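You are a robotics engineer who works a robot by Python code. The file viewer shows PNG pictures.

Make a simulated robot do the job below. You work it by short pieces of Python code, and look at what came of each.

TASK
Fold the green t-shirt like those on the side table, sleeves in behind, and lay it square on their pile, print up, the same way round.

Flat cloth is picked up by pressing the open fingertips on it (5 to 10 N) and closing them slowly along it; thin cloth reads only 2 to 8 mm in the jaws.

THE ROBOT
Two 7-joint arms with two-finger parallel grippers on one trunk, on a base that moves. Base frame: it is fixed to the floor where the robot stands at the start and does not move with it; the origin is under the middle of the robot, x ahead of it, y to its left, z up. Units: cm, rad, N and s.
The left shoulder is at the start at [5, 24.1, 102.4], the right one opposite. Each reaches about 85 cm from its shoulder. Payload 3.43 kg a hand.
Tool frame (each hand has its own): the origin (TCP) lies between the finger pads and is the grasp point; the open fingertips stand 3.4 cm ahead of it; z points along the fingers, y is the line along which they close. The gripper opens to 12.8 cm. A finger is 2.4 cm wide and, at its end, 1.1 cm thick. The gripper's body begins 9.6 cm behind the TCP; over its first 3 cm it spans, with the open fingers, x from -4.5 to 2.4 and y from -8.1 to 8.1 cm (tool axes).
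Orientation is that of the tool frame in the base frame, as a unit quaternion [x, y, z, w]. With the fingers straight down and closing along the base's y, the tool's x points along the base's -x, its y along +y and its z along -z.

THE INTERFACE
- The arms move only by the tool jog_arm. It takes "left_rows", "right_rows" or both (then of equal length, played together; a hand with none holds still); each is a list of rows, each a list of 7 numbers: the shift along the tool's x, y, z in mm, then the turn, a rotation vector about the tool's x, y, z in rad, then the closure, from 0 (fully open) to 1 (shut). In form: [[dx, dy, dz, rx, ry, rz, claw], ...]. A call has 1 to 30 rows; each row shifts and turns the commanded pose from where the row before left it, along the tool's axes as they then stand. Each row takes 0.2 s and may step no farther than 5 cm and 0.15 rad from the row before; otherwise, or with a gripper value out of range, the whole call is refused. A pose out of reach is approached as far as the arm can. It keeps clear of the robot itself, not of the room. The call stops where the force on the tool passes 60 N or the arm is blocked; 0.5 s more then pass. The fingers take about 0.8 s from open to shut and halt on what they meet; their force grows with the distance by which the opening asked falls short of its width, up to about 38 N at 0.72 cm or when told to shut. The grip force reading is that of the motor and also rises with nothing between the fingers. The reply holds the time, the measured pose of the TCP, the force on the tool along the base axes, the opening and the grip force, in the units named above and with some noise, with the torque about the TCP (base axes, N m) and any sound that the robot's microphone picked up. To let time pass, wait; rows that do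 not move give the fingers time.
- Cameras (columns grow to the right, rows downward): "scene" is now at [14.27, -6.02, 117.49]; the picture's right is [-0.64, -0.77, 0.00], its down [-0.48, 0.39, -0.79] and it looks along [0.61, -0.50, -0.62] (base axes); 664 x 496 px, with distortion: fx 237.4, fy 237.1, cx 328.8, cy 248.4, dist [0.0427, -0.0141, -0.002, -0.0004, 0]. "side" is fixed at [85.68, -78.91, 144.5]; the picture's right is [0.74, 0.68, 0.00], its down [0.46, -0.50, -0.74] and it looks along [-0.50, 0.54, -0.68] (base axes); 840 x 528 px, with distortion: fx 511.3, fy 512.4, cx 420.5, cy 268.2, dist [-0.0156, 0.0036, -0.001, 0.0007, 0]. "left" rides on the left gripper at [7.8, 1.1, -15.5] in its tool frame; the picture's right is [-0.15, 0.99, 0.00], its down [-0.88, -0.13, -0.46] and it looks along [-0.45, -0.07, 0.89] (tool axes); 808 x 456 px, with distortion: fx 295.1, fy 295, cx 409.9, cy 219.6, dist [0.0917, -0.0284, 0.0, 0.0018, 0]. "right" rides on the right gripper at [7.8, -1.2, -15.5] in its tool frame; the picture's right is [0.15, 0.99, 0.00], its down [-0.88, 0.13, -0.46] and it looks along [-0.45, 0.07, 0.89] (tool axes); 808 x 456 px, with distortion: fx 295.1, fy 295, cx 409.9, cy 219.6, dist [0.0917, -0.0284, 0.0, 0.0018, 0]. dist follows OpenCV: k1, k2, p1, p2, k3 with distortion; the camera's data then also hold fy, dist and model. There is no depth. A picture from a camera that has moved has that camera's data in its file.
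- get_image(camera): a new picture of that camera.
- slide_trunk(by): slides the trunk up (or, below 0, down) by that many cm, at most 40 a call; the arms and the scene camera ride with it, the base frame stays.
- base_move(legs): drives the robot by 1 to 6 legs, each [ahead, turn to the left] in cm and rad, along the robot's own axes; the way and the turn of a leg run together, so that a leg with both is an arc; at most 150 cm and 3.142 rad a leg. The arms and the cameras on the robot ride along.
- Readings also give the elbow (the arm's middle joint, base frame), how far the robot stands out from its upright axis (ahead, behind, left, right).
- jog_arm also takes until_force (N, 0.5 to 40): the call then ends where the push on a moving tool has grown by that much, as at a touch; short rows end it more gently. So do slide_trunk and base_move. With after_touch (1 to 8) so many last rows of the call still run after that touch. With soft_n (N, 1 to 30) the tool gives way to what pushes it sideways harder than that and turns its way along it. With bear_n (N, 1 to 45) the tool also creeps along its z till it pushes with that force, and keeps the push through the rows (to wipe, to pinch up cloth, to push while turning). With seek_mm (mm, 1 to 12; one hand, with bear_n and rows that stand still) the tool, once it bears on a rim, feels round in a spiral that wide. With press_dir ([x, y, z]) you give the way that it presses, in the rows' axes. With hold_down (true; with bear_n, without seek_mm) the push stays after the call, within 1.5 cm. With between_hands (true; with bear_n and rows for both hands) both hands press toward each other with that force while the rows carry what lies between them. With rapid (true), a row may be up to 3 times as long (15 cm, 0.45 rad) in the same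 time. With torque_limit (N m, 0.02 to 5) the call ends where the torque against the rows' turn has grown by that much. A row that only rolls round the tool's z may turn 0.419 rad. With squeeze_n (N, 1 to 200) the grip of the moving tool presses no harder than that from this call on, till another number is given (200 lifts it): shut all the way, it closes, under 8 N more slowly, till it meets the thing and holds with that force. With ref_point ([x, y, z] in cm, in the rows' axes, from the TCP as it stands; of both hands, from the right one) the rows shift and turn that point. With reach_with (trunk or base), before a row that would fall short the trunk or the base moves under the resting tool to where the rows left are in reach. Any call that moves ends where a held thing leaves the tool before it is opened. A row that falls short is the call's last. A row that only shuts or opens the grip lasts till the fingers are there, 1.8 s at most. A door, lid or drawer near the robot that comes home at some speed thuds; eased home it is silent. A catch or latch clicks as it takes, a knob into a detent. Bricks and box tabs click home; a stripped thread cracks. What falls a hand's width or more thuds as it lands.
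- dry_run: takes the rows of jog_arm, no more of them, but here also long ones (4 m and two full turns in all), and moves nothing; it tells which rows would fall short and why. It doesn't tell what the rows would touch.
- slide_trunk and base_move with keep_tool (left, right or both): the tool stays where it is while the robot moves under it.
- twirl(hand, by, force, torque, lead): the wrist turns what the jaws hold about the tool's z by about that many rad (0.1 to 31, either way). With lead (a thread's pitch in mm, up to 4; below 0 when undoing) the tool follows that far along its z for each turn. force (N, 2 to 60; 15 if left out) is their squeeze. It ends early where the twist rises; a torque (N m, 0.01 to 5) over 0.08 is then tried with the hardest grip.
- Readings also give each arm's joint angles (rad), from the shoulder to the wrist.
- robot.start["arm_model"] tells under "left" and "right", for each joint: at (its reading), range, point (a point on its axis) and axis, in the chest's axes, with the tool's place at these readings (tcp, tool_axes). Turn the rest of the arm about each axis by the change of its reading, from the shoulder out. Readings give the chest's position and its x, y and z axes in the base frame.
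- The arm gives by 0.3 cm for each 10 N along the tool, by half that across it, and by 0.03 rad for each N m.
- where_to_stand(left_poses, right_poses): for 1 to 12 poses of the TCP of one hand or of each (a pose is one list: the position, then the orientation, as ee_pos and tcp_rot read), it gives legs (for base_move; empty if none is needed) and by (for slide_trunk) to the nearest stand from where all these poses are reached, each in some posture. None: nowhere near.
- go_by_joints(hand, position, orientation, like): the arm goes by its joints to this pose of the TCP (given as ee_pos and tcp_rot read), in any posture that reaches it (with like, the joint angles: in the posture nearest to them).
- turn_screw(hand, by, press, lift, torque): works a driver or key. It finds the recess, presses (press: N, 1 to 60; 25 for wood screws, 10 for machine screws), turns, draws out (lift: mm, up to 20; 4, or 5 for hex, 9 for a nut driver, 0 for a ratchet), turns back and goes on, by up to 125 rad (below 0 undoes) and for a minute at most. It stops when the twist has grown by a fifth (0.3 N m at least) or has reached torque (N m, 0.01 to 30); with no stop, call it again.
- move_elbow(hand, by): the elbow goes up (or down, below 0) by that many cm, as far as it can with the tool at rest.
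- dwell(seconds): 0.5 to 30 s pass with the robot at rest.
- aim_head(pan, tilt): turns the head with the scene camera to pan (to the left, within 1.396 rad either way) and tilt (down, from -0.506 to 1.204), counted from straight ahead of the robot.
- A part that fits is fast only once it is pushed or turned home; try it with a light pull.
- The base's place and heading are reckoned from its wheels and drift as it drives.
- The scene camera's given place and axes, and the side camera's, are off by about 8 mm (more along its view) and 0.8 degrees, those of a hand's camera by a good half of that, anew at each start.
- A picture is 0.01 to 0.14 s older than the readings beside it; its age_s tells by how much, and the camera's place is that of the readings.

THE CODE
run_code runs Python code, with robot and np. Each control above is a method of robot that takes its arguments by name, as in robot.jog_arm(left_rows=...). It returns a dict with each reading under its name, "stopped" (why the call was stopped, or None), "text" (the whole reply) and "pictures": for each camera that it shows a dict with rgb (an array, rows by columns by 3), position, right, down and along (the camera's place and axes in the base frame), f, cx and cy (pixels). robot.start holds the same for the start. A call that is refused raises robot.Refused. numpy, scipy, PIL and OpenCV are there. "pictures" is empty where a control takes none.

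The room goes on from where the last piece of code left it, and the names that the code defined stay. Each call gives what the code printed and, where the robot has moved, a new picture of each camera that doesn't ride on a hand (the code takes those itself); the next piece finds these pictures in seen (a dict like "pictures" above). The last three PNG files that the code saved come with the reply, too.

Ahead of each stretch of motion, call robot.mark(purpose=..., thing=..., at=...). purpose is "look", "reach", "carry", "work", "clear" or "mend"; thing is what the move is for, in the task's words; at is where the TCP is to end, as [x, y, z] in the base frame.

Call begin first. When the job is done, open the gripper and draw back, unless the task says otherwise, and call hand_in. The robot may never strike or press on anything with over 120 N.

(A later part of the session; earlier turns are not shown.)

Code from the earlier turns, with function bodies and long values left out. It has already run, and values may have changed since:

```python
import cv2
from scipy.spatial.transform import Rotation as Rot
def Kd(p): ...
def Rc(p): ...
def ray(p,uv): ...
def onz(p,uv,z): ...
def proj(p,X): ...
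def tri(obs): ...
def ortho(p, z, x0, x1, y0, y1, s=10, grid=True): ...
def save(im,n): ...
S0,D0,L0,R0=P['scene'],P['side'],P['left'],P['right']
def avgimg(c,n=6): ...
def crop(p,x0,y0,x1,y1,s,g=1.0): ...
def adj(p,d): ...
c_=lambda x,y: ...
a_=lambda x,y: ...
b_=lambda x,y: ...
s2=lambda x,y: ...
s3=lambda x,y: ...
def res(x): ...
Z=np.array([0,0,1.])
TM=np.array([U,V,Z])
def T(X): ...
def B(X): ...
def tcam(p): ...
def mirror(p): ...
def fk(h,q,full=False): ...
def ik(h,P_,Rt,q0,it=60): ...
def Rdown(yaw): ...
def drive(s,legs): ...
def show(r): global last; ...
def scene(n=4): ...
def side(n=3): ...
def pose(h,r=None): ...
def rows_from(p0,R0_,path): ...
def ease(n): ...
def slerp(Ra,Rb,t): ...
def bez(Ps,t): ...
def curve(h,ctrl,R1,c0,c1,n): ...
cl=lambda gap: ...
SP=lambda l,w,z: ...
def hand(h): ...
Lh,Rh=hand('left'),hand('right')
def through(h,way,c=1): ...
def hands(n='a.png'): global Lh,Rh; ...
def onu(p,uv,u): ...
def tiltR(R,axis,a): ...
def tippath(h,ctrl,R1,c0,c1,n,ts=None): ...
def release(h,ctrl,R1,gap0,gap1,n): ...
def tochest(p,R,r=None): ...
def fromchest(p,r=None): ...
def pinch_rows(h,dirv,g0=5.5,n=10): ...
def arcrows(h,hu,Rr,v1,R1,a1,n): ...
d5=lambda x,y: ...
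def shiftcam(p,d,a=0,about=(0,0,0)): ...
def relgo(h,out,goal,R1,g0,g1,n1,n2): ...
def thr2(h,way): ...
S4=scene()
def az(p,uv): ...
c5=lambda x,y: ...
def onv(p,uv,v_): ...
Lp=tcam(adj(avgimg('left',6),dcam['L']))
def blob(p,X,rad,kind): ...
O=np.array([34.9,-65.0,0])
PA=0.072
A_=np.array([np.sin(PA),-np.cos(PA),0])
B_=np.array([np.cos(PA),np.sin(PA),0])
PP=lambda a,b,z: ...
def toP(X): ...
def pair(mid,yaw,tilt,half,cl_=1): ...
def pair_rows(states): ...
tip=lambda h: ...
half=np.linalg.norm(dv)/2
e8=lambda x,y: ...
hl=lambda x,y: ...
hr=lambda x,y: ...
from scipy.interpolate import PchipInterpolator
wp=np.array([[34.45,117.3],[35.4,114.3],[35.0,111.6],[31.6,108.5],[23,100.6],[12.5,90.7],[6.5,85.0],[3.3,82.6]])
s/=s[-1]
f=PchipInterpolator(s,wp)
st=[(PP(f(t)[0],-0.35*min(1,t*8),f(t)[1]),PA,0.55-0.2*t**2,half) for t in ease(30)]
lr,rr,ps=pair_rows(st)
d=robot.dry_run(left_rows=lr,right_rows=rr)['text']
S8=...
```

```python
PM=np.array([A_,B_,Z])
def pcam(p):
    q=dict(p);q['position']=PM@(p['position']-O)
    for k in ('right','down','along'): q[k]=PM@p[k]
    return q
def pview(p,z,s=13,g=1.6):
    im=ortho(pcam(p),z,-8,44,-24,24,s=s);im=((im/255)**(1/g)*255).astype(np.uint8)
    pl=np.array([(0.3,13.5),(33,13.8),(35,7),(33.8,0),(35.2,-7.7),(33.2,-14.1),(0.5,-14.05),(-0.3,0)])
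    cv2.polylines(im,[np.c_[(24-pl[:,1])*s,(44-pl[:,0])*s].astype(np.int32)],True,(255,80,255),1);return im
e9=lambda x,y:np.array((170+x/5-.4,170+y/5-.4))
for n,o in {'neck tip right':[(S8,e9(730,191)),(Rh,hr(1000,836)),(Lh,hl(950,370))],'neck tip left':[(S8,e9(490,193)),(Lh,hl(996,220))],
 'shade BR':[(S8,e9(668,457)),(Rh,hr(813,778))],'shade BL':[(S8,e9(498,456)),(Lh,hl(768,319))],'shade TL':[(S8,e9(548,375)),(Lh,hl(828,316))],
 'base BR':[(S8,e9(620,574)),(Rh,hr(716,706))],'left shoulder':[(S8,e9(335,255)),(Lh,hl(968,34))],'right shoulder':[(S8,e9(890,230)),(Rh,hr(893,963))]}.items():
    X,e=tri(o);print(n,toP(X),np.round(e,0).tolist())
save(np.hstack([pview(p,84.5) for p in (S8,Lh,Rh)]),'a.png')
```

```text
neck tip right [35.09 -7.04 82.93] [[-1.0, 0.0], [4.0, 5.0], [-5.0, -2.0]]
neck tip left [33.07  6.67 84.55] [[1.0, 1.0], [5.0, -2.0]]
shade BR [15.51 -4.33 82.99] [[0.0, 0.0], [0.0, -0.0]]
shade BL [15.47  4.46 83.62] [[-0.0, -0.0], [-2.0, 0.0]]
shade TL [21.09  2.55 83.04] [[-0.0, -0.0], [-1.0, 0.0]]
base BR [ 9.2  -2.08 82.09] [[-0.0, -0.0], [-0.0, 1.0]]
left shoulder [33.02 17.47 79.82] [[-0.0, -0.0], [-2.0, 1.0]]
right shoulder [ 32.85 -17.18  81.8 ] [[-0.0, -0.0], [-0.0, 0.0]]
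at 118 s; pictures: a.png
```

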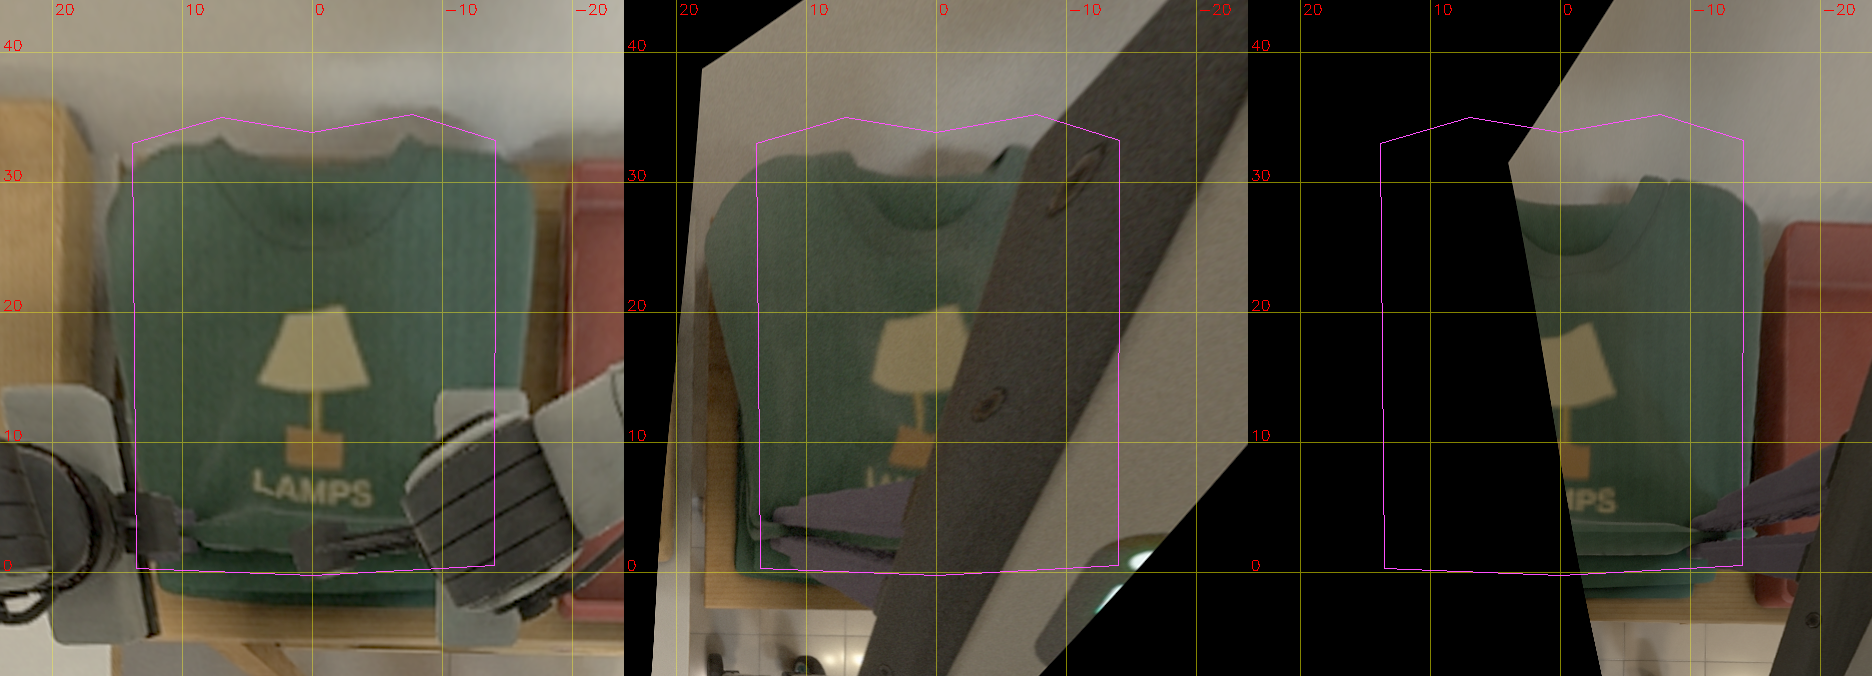

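```python
st=[(PP(3.6-3.5*t,-0.4,83.1+0.9*min(1,2.5*t)),PA,0.35-0.15*t,half) for t in ease(7)]
lr,rr,ps=pair_rows(st)
d=robot.dry_run(left_rows=lr,right_rows=rr)['text'];print(d)
if d.startswith('every'):
    robot.mark(purpose='mend',thing='green t-shirt, shoulders too wide',at=B(ps[-1][0][0]).tolist())
    show(robot.jog_arm(left_rows=lr,right_rows=rr));hands()
    S8=scene();save(np.hstack([pview(p,83.3) for p in (S8,Lh,Rh)]),'b.png');print(toP(tip('left')),toP(tip('right')))
```

```text
every row is in reach
t 123.1 stopped None base [ 23.23 -32.68] -1.528 chest z 122.81
  left [ 45.79 -63.34  86.99] F [-1.29 -1.98  0.1 ] gap 0.7 grip 22.8 q [ 0.96  1.04 -1.46  2.39 -2.27  1.47  2.96]
  right [ 23.17 -65.14  87.1 ] F [ 2.71 -2.4  -0.8 ] gap 0.7 grip 21.2 q [ 1.55  0.2  -1.99  2.06 -1.98  1.27  0.36]
[-0.25 10.97 83.65] [ -0.09 -11.72  83.76]
at 123 s; pictures: scene, side, a.png, b.png
```

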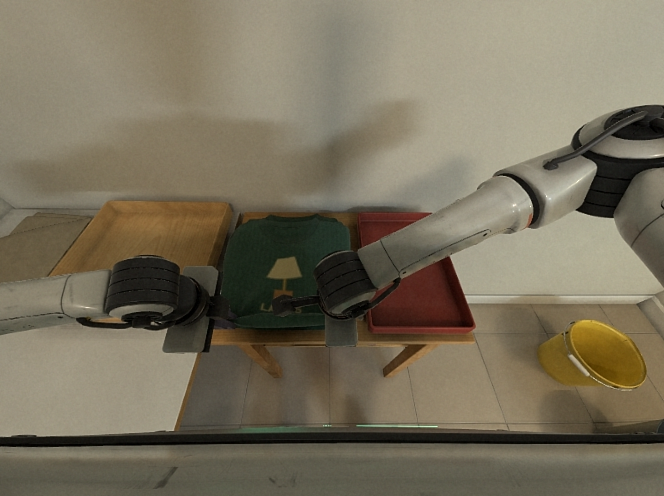

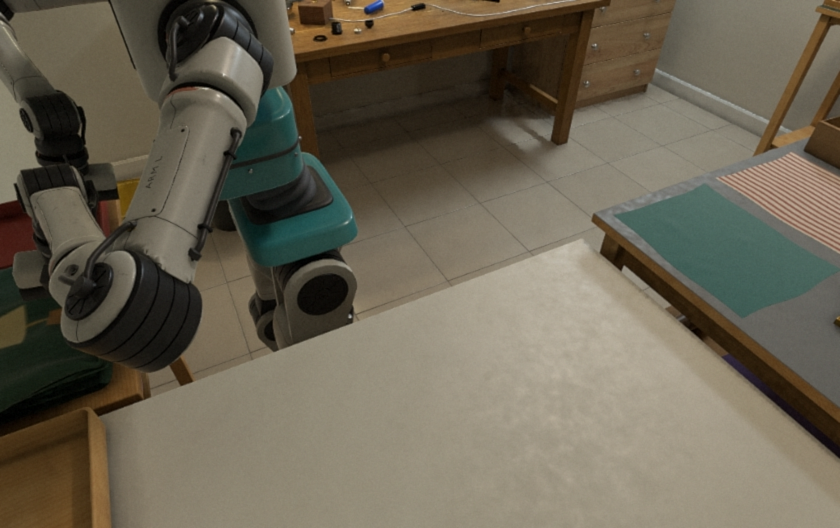

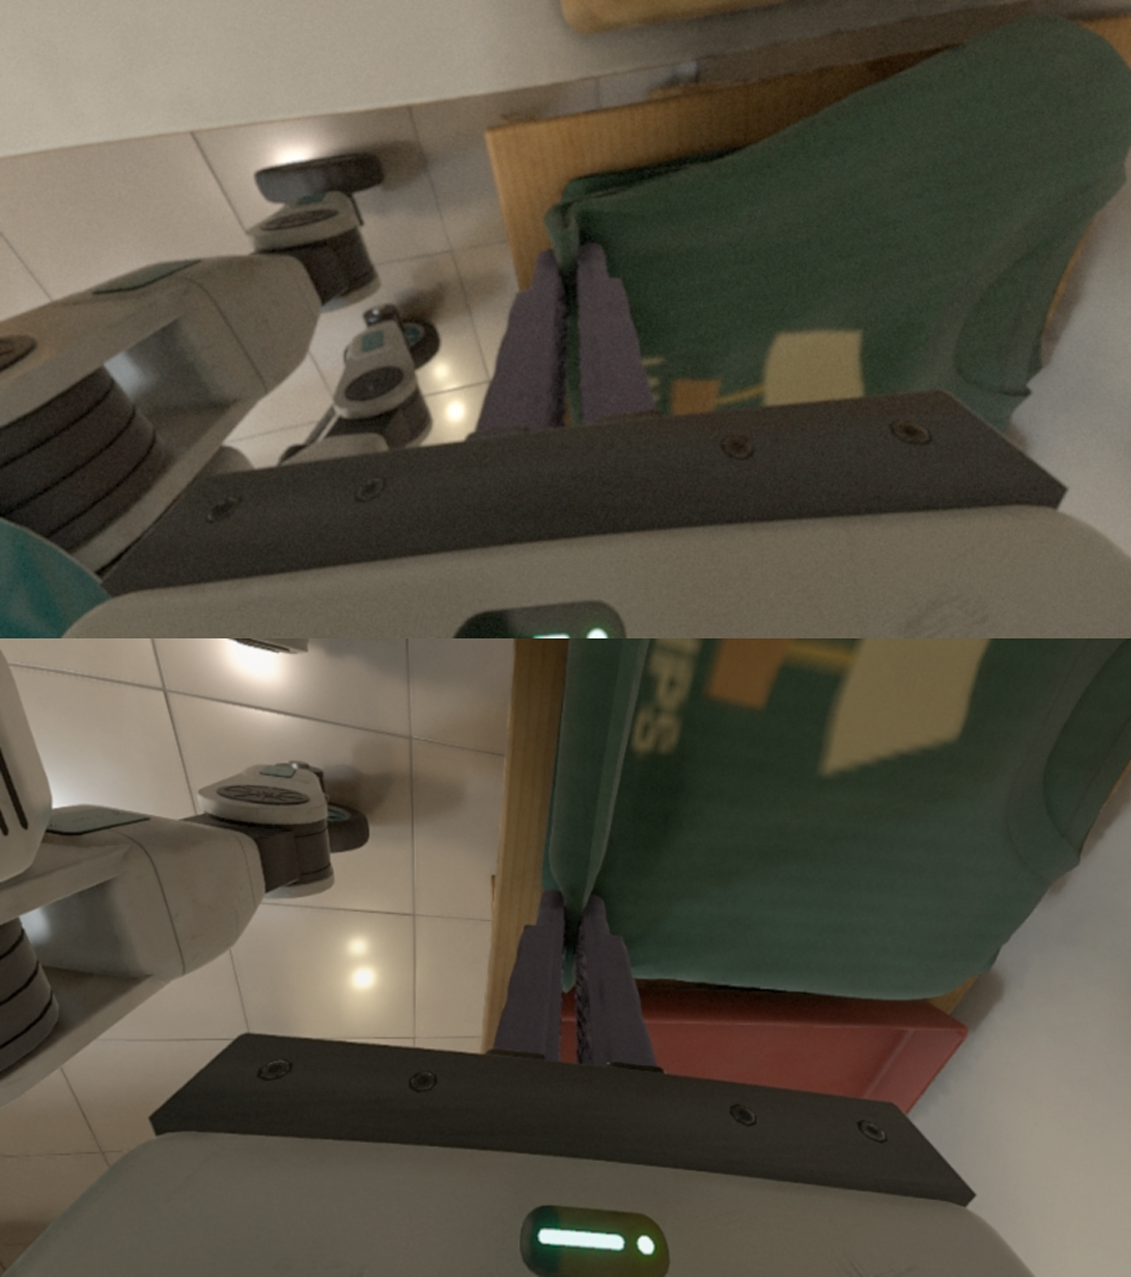

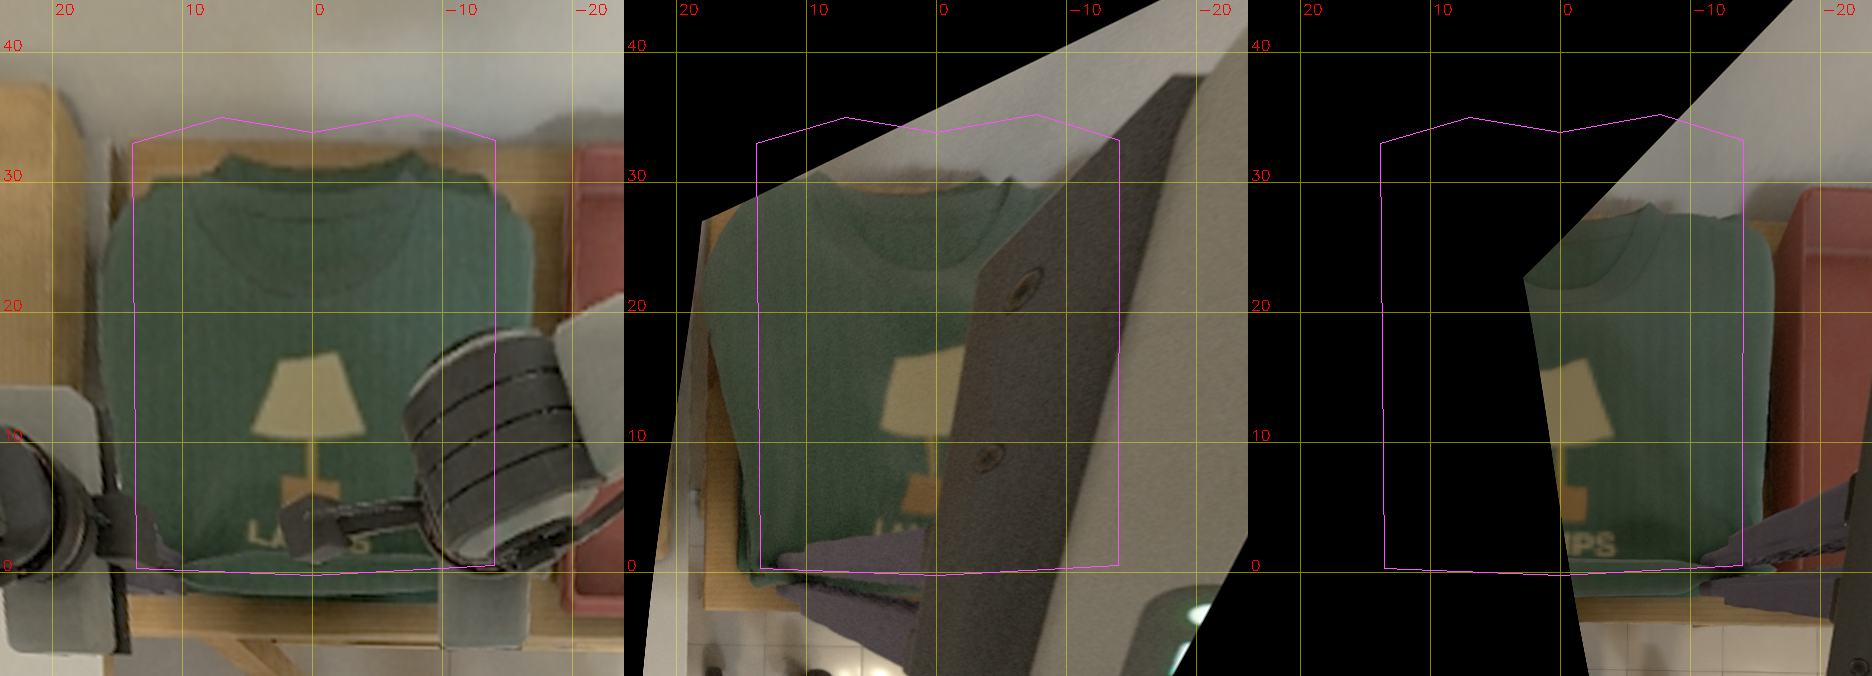

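```python
def RP(tilt,v):  # tilt: fingers toward wall; v: fingers toward +b
    return tiltR(tiltR(Rdown(PA),-B_,tilt),-A_,v)
print(PM@RP(0.2,0.1)[:,2])
sg=1 if (PM@RP(0,0.1)[:,2])[1]>0 else -1
RLn,RRn=RP(-0.06,-0.1*sg),RP(-0.06,0.1*sg);print(PM@RLn[:,2],PM@RRn[:,2])
lr=relgo('left',-0.3*A_+5*Z,PP(25.5,8.2,88),RLn,3.2,4.8,4,12);rr=relgo('right',-0.3*A_+5*Z,PP(25.5,-8.4,88),RRn,3.2,4.8,4,12)
print(np.abs(np.array(lr)).max(0))
d=robot.dry_run(left_rows=lr,right_rows=rr)['text'];print(d)
if d.startswith('every'):
    robot.mark(purpose='mend',thing='green t-shirt, neck end',at=B(PP(26,8.2,86)).tolist())
    show(robot.jog_arm(left_rows=lr,right_rows=rr));hands()
    S8=scene();save(np.hstack([pview(p,83) for p in (S8,Lh,Rh)]),'b.png');print(toP(tip('left')),toP(tip('right')))
    save(crop(side(),0,220,200,440,5,1.8),'c.png')
```

```text
[ 0.2  -0.1  -0.98]
[-0.06 -0.1  -0.99] [-0.06  0.1  -0.99]
[ 3.71 40.69 15.09  0.03  0.01  0.    0.75]
every row is in reach
t 128.0 stopped None base [ 23.23 -32.68] -1.528 chest z 123.06
  left [ 45.24 -90.01  91.15] F [ 0.76 -0.89  1.1 ] gap 4.81 grip 0.1 q [ 1.29  0.41 -1.28  0.97 -1.76  1.57  2.11]
  right [ 27.95 -91.21  91.34] F [ 1.53 -1.24  0.3 ] gap 4.81 grip 0.1 q [ 1.45 -0.22 -1.7   0.36 -1.41  1.42 -1.03]
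[25.46  8.17 87.77] [25.45 -8.47 87.96]
at 128 s; pictures: scene, side, a.png, b.png, c.png
```

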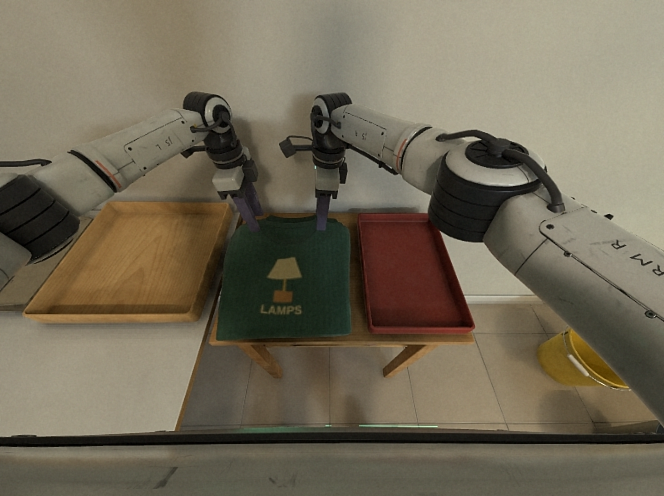

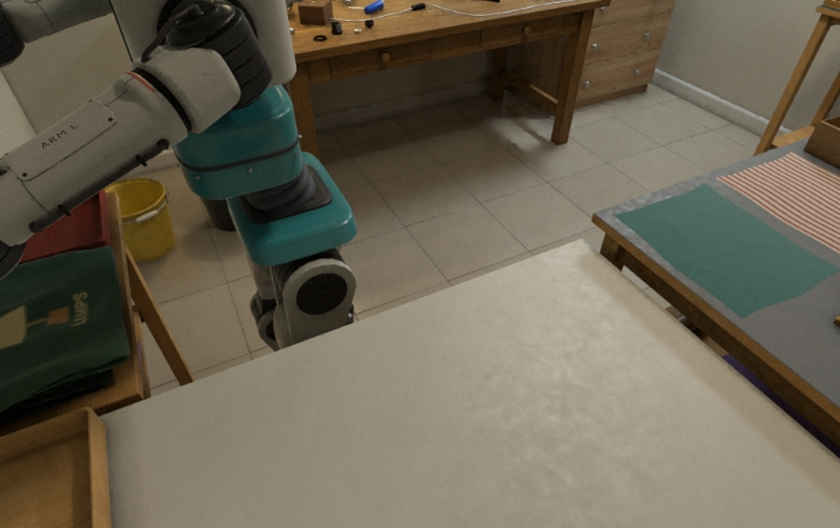

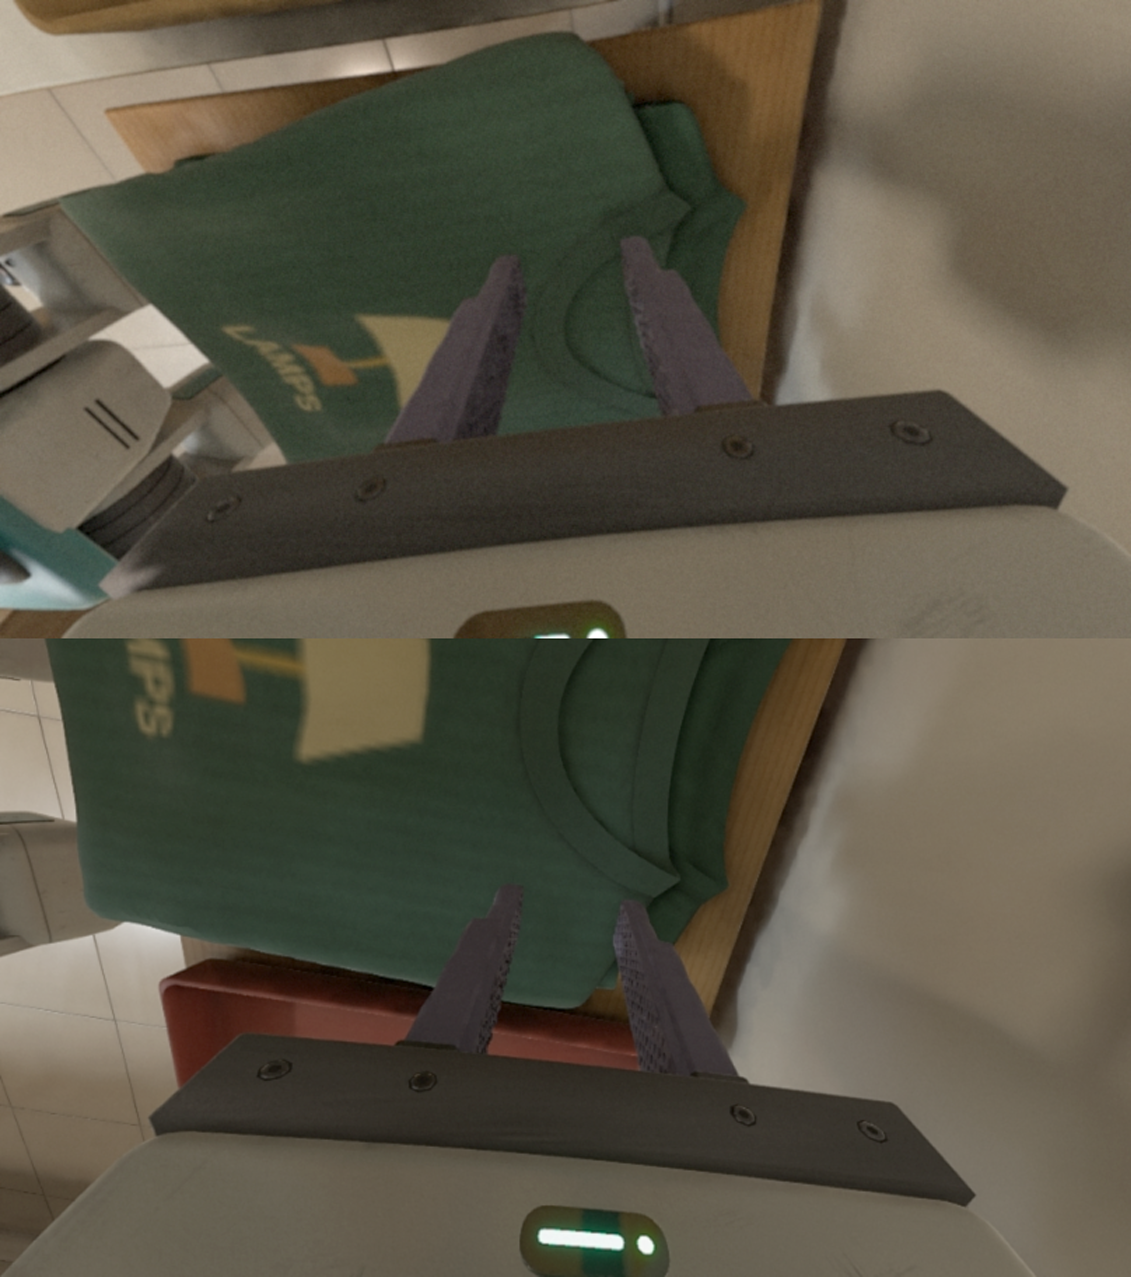

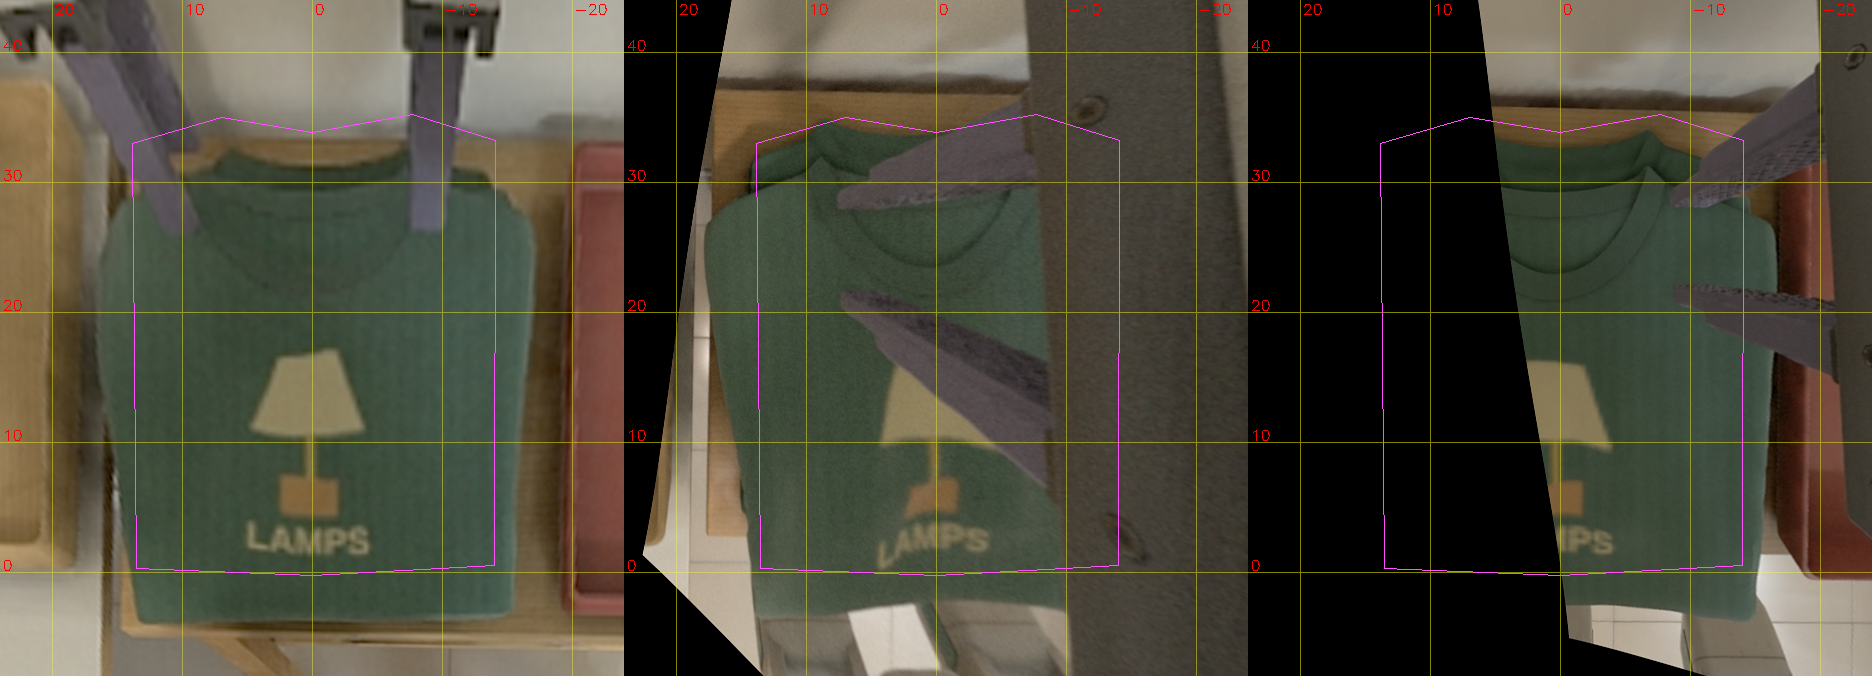

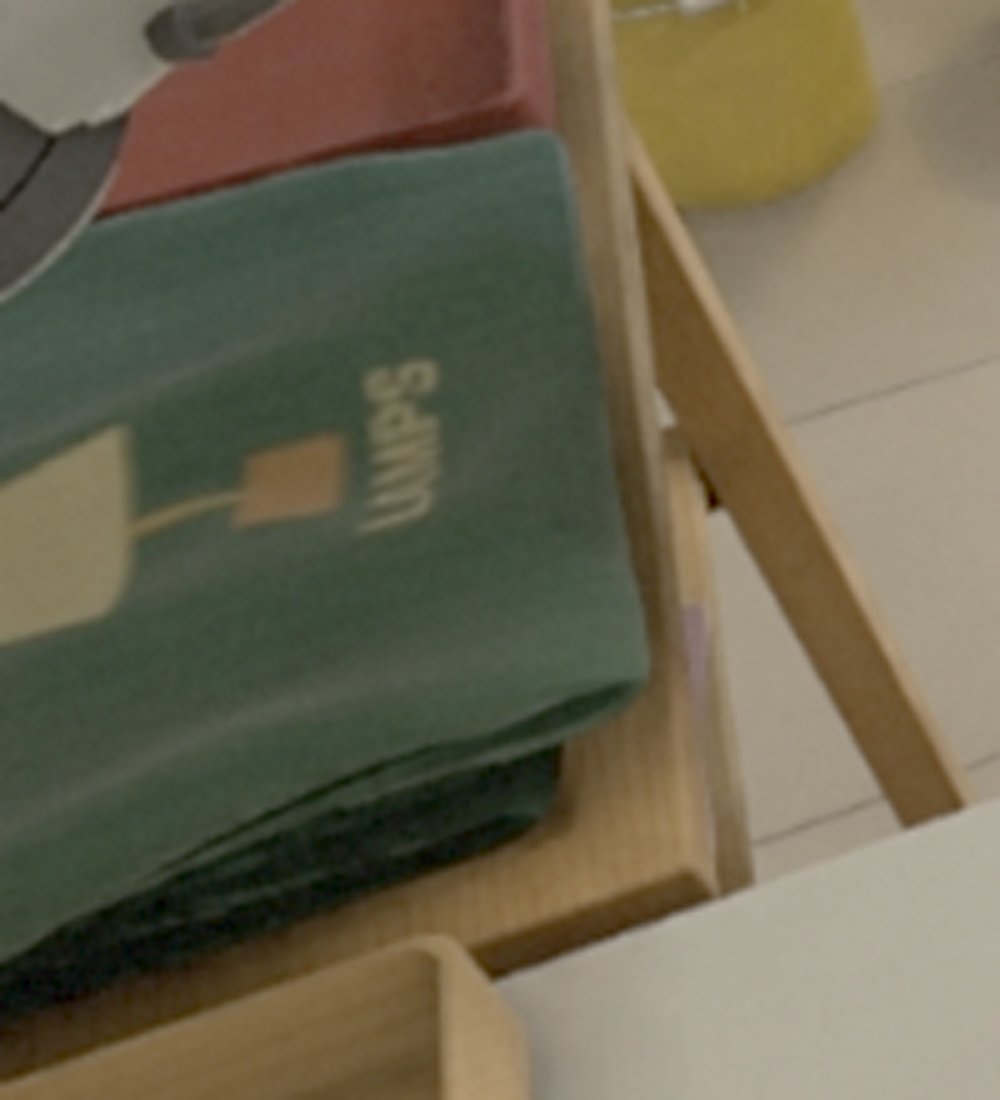

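```python
print('side table feet',T(B(onz(S8,[(277,377),(385,377)],0.))))
print('base',T([*last['robot x, y, heading'][:2],0]))
# robot's front wheels as seen earlier by the hand cameras at the start
print('wheel fronts (base frame at start)',onz(R0,[(470,22)],5.),onz(L0,[(365,58),(470,40)],12.))
print('wheel in scene',onz(S4,[(280,419),(370,419)],10.))
print('wheel seen from left hand',onz(Lp,[hl(650,300),hl(640,330)],5.))
wt=lambda a,b,z,R:[*B(PP(a,b,z)-3.4*R[:,2]),*Rot.from_matrix(TM.T@R).as_quat()]
print(robot.where_to_stand(left_poses=[wt(27.2,8.4,82.3,RLn),wt(0,8.4,115,RLn),wt(29,8.4,83,RLn)],right_poses=[wt(27.2,-7.7,82.3,RRn),wt(0,-7.7,115,RRn),wt(29,-7.7,83,RRn)])['text'])
save(crop(S8,190,320,450,440,5,2.0),'a.png')
```

```text
side table feet [[ 49.44 -64.09   0.  ]
 [ -4.8  -66.9    0.  ]]
base [ 23.23 -32.68   0.  ]
wheel fronts (base frame at start) [[  1.98 -18.9    5.  ]] [[ 18.26 -17.33  12.  ]
 [ 18.51  17.1   12.  ]]
wheel in scene [[ 42.08   2.23  10.  ]
 [ 42.37 -34.29  10.  ]]
wheel seen from left hand [[ -0.82 -25.63   5.  ]
 [  2.58 -13.52   5.  ]]
legs: None
by: None
at 128 s; pictures: scene, side, a.png
```

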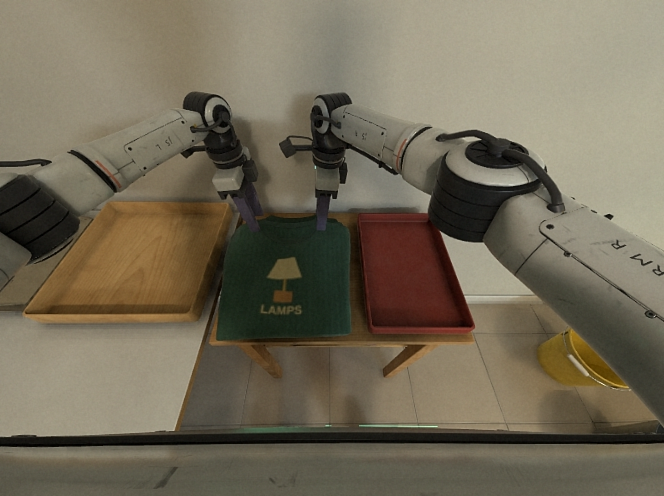

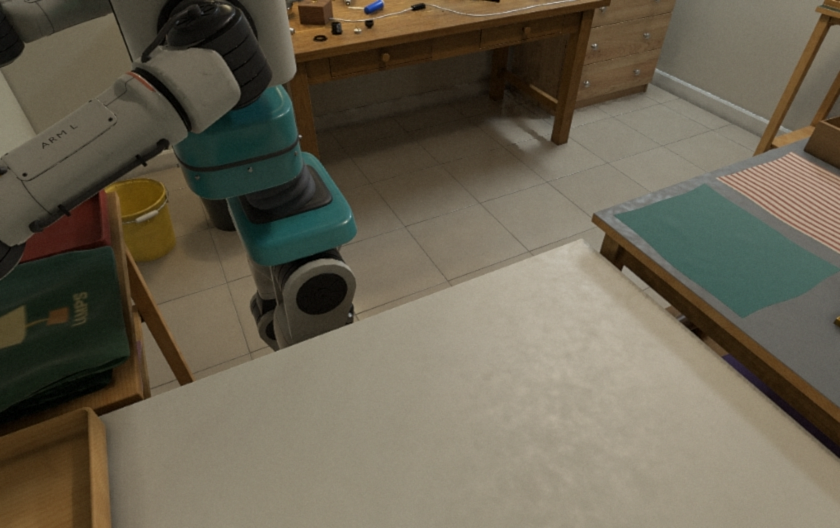

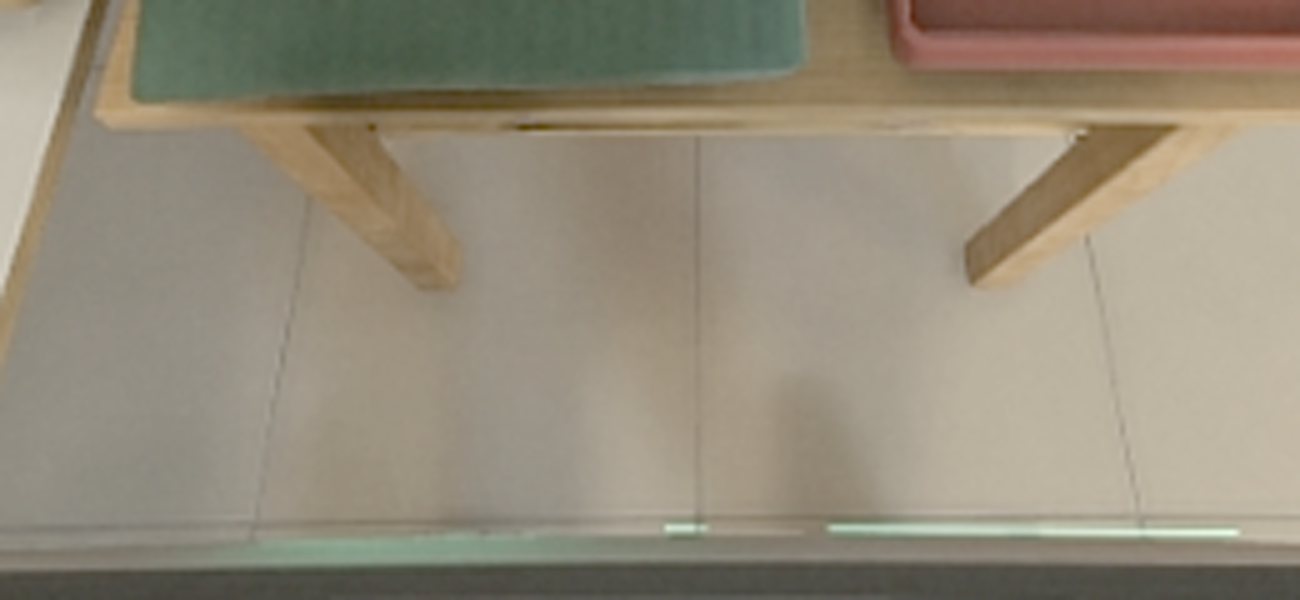

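```python
for name,Ls,Rs in (('pinch',[wt(27.2,8.4,82.3,RLn)],[wt(27.2,-7.7,82.3,RRn)]),
  ('pinch+hang',[wt(27.2,8.4,82.3,RLn),wt(5,8.4,115,RP(0.2,-0.1*sg))],[wt(27.2,-7.7,82.3,RRn),wt(5,-7.7,115,RP(0.2,0.1*sg))])):
    print(name,robot.where_to_stand(left_poses=Ls,right_poses=Rs)['text'].replace('\n',' '))
def simik(legs,dz,ways):
    e=drive(last['robot x, y, heading'],legs);cs,sn=np.cos(e[2]),np.sin(e[2])
    r={'chest axes':[[cs,sn,0],[-sn,cs,0],[0,0,1]],'chest position':[e[0],e[1],122.8+dz]}
    for h,s,b in (('left',-1,8.4),('right',1,-7.7)):
        q=np.array(last[h+'_joint angles'])
        for a,z,tl in ways:
            R=RP(tl,0.1*s*sg);q,er=ik(h,*tochest(PP(a,b,z)-3.4*R[:,2],R,r),q,150);print(h,(a,z,tl),q,round(er,2))
simik([[5.5,0.1]],0,[(27.2,82.3,-0.06),(18,105,0),(3,116,0),(-1,112,0),(15,96,0),(29,83,0)])
```

```text
pinch legs: [[7.5, 0.0]] by: -10.0
pinch+hang legs: [[7.5, 0.0], [0.0, 0.262]] by: -10.0
left (27.2, 82.3, -0.06) [ 1.2   0.35 -1.33  1.03 -1.81  1.48  2.14] 0.0
left (18, 105, 0) [ 1.47  0.61 -1.14  1.69 -1.56  1.87  2.58] 0.01
left (3, 116, 0) [ 1.8   0.77 -1.09  2.09 -1.05  1.92  2.98] 0.02
left (-1, 112, 0) [ 2.    0.9  -1.38  2.3  -0.99  1.67  2.98] 0.02
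left (15, 96, 0) [ 1.63  0.74 -1.64  1.87 -1.49  1.44  2.62] 0.0
left (29, 83, 0) [ 1.39  0.36 -1.69  1.04 -1.54  1.27  2.17] 0.02
right (27.2, 82.3, -0.06) [ 1.4   0.11 -1.76  0.94 -1.48  1.26 -0.69] 0.01
right (18, 105, 0) [ 1.81  0.33 -1.6   1.58 -1.32  1.52 -0.25] 0.01
right (3, 116, 0) [ 2.06  0.35 -1.38  1.91 -1.03  1.63  0.15] 0.0
right (-1, 112, 0) [ 2.04  0.34 -1.41  2.09 -1.06  1.52  0.3 ] 0.0
right (15, 96, 0) [ 1.69  0.36 -1.71  1.74 -1.46  1.36 -0.13] 0.0
right (29, 83, 0) [ 1.42  0.11 -1.77  0.94 -1.5   1.23 -0.67] 0.01
at 128 s; pictures: scene, side
```

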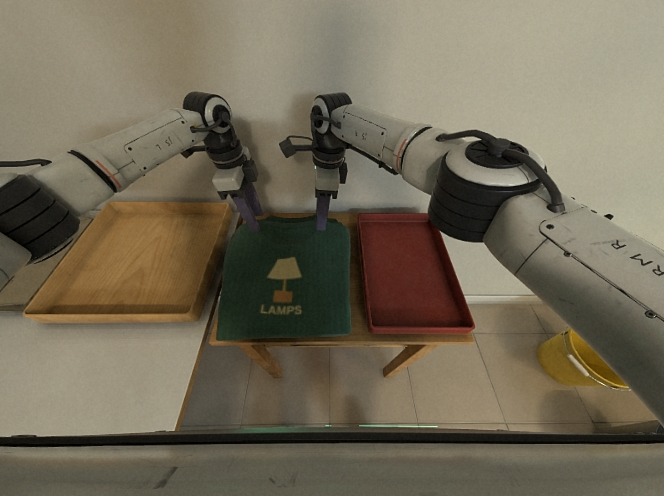

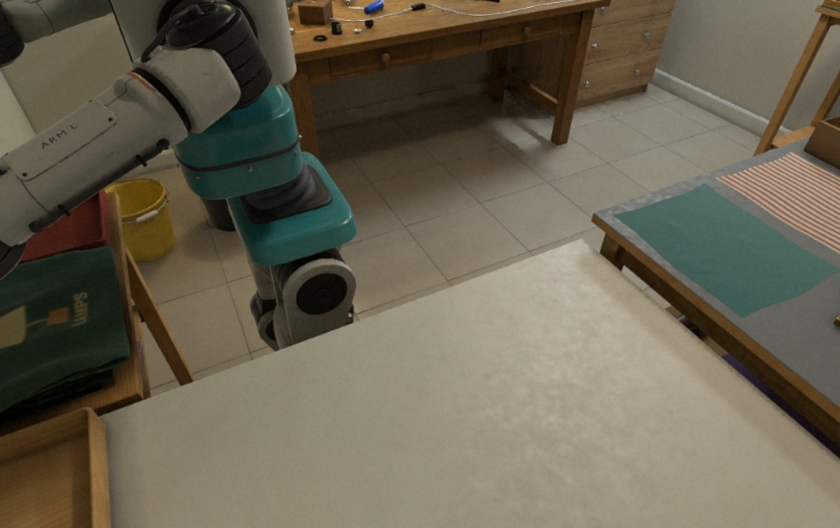

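```python
robot.mark(purpose='mend',thing='green t-shirt, neck end',at=B(PP(27.2,8.4,85.7)).tolist())
show(robot.base_move(legs=[[4.8,0.1]],keep_tool='both'));hands()
S8=scene();save(np.hstack([pview(p,83) for p in (S8,Lh,Rh)]),'b.png');print(toP(tip('left')),toP(tip('right')))
ways=[(27.2,82.3,-0.06),(20,100,0),(3,116,0),(0,113,0),(15,96,0),(29,83,0)]
f_=lambda h,s,b:through(h,[(PP(a,b,z)-3.4*RP(tl,0.1*s*sg)[:,2],RP(tl,0.1*s*sg)) for a,z,tl in ways])
print(robot.dry_run(left_rows=f_('left',-1,8.4),right_rows=f_('right',1,-7.7))['text'])
```

```text
t 130.2 stopped None base [ 23.58 -37.12] -1.428 chest z 123.06
  left [ 45.19 -89.94  91.21] F [ 0.68 -0.39  0.6 ] gap 4.81 grip 0.1 q [ 1.27  0.39 -1.31  1.14 -1.77  1.58  2.21]
  right [ 27.88 -91.17  91.39] F [ 2.31 -0.74  1.2 ] gap 4.81 grip 0.1 q [ 1.5   0.2  -1.73  1.11 -1.45  1.33 -0.61]
[25.38  8.14 87.83] [25.41 -8.53 88.01]
every row is in reach
at 130 s; pictures: scene, side, a.png, b.png
```

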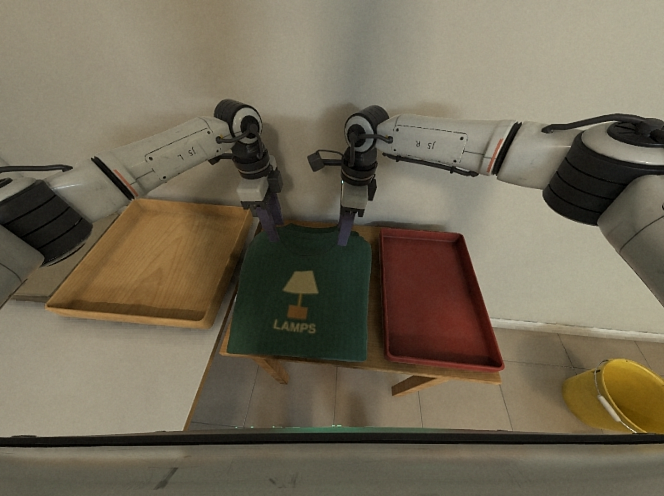

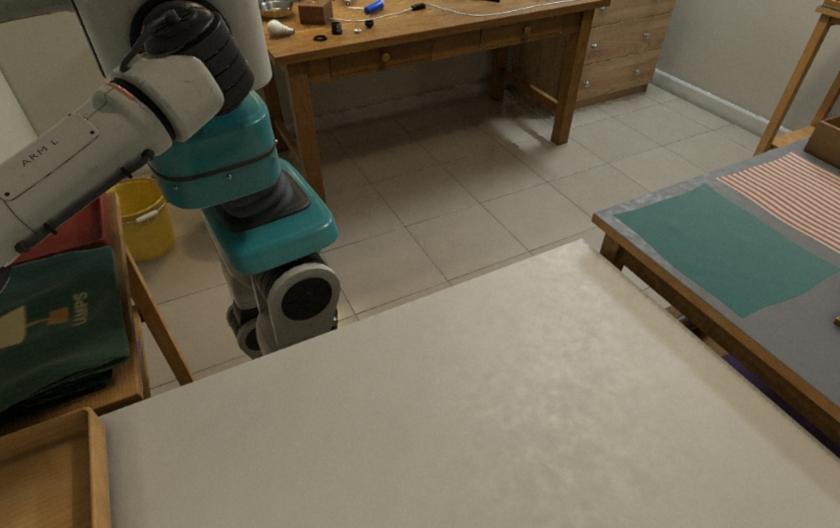

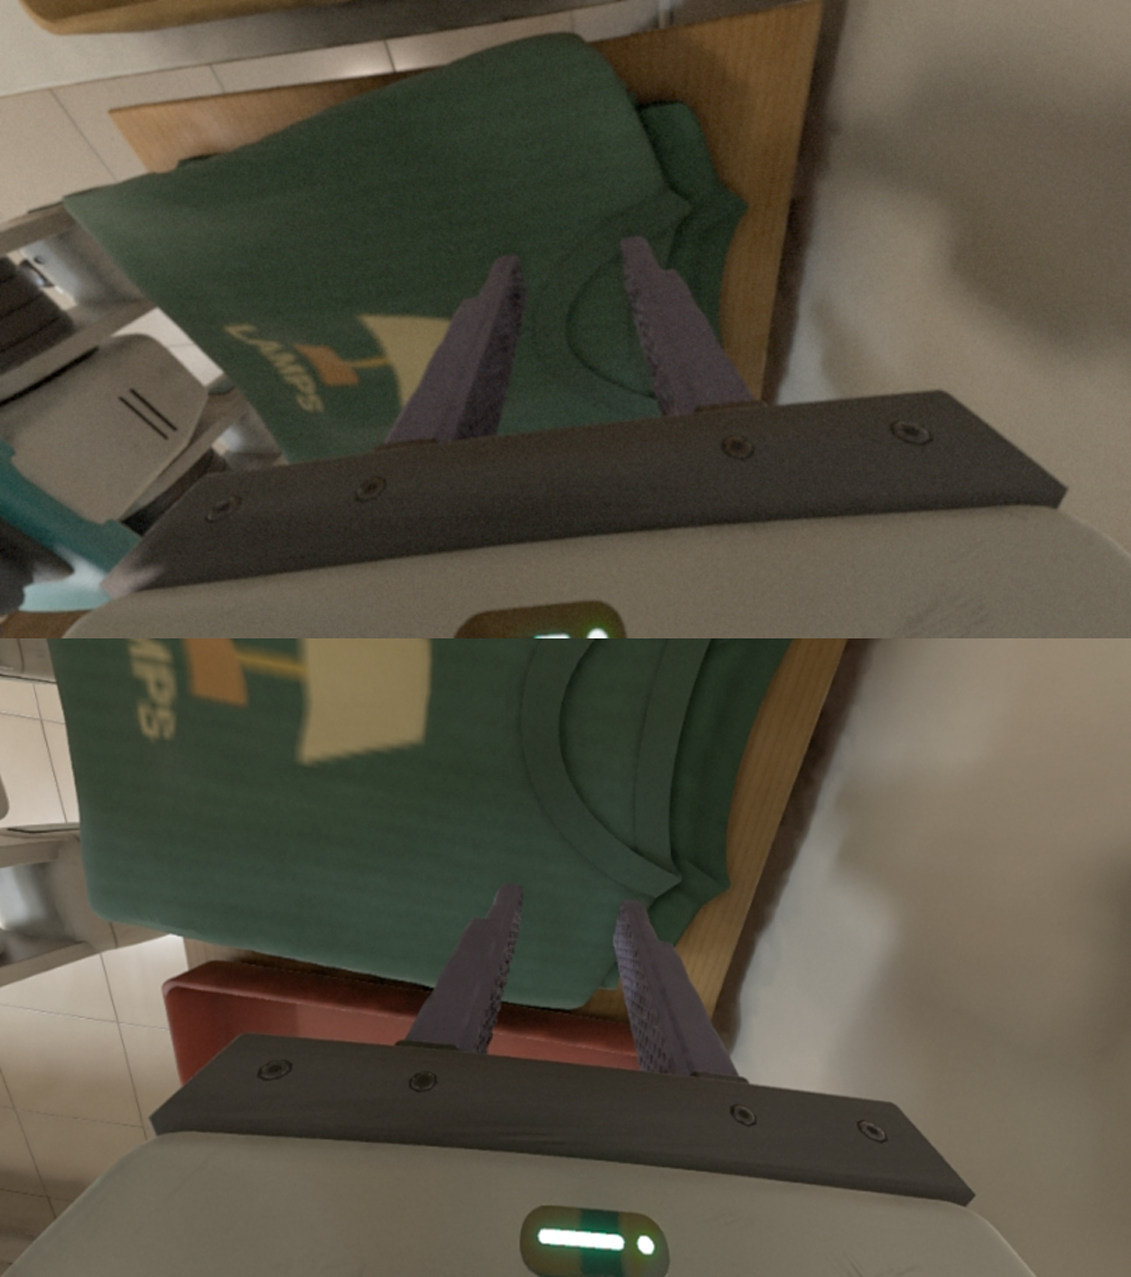

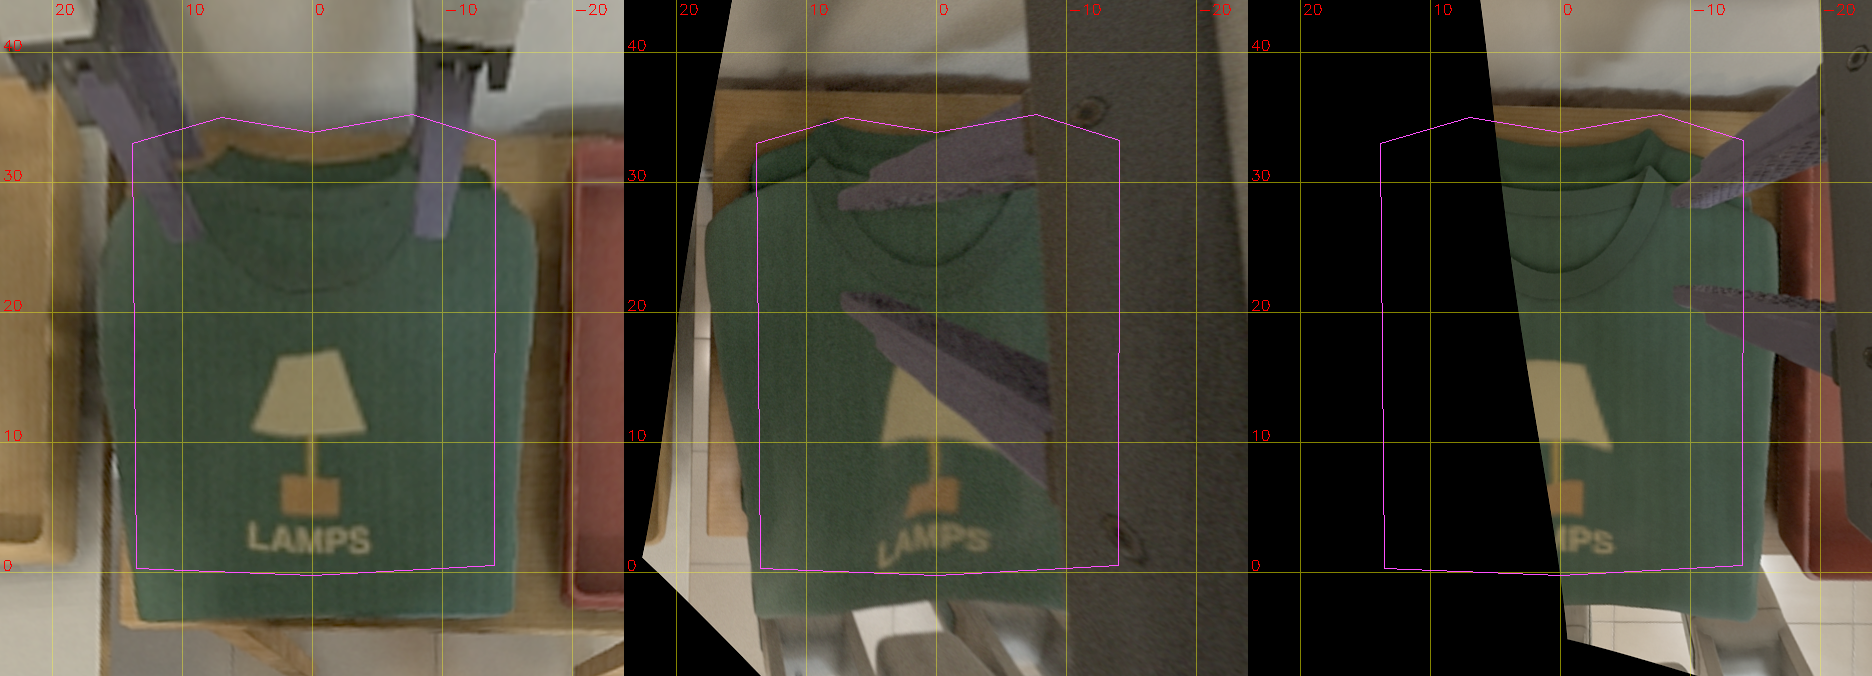

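```python
vt=0.06
RLn,RRn=RP(-0.06,-vt*sg),RP(-0.06,vt*sg);c5_=cl(4.8)
lr=tippath('left',[PP(27.0,8.3,86.5),PP(27.0,8.3,83.3)],RLn,c5_,c5_,6);rr=tippath('right',[PP(26.9,-7.7,86.5),PP(26.9,-7.7,83.3)],RRn,c5_,c5_,6)
d=robot.dry_run(left_rows=lr,right_rows=rr)['text'];print(d)
if d.startswith('every'):
    show(robot.jog_arm(left_rows=lr,right_rows=rr))
    rows=[[0,0,0,0,0,0,c5_]]*8
    show(robot.jog_arm(left_rows=rows,right_rows=rows,bear_n=7.5));hands();print(toP(tip('left')),toP(tip('right')))
    save(np.hstack([pview(p,82.6,s=16) for p in (Lh,Rh)]),'b.png')
```

```text
every row is in reach
t 132.0 stopped None base [ 23.58 -37.12] -1.428 chest z 123.06
  left [ 45.32 -91.58  86.76] F [ 1.23 -0.71  0.4 ] gap 4.81 grip 0.0 q [ 1.23  0.29 -1.35  0.97 -1.82  1.5   2.14]
  right [ 29.   -92.61  86.76] F [ 1.71 -1.71 -1.2 ] gap 4.81 grip 0.0 q [ 1.41  0.07 -1.76  0.87 -1.48  1.31 -0.7 ]
t 134.1 stopped None base [ 23.59 -37.13] -1.428 chest z 123.06
  left [ 45.32 -91.5   86.06] F [ 0.84 -1.39  7.1 ] gap 4.78 grip 0.0 q [ 1.22  0.29 -1.35  0.96 -1.83  1.49  2.14]
  right [ 29.01 -92.55  85.88] F [0.94 1.2  7.3 ] gap 4.78 grip 0.0 q [ 1.4   0.06 -1.76  0.85 -1.49  1.29 -0.71]
[26.98  8.29 82.67] [26.87 -7.66 82.49]
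at 135 s; pictures: scene, side, a.png, b.png
```

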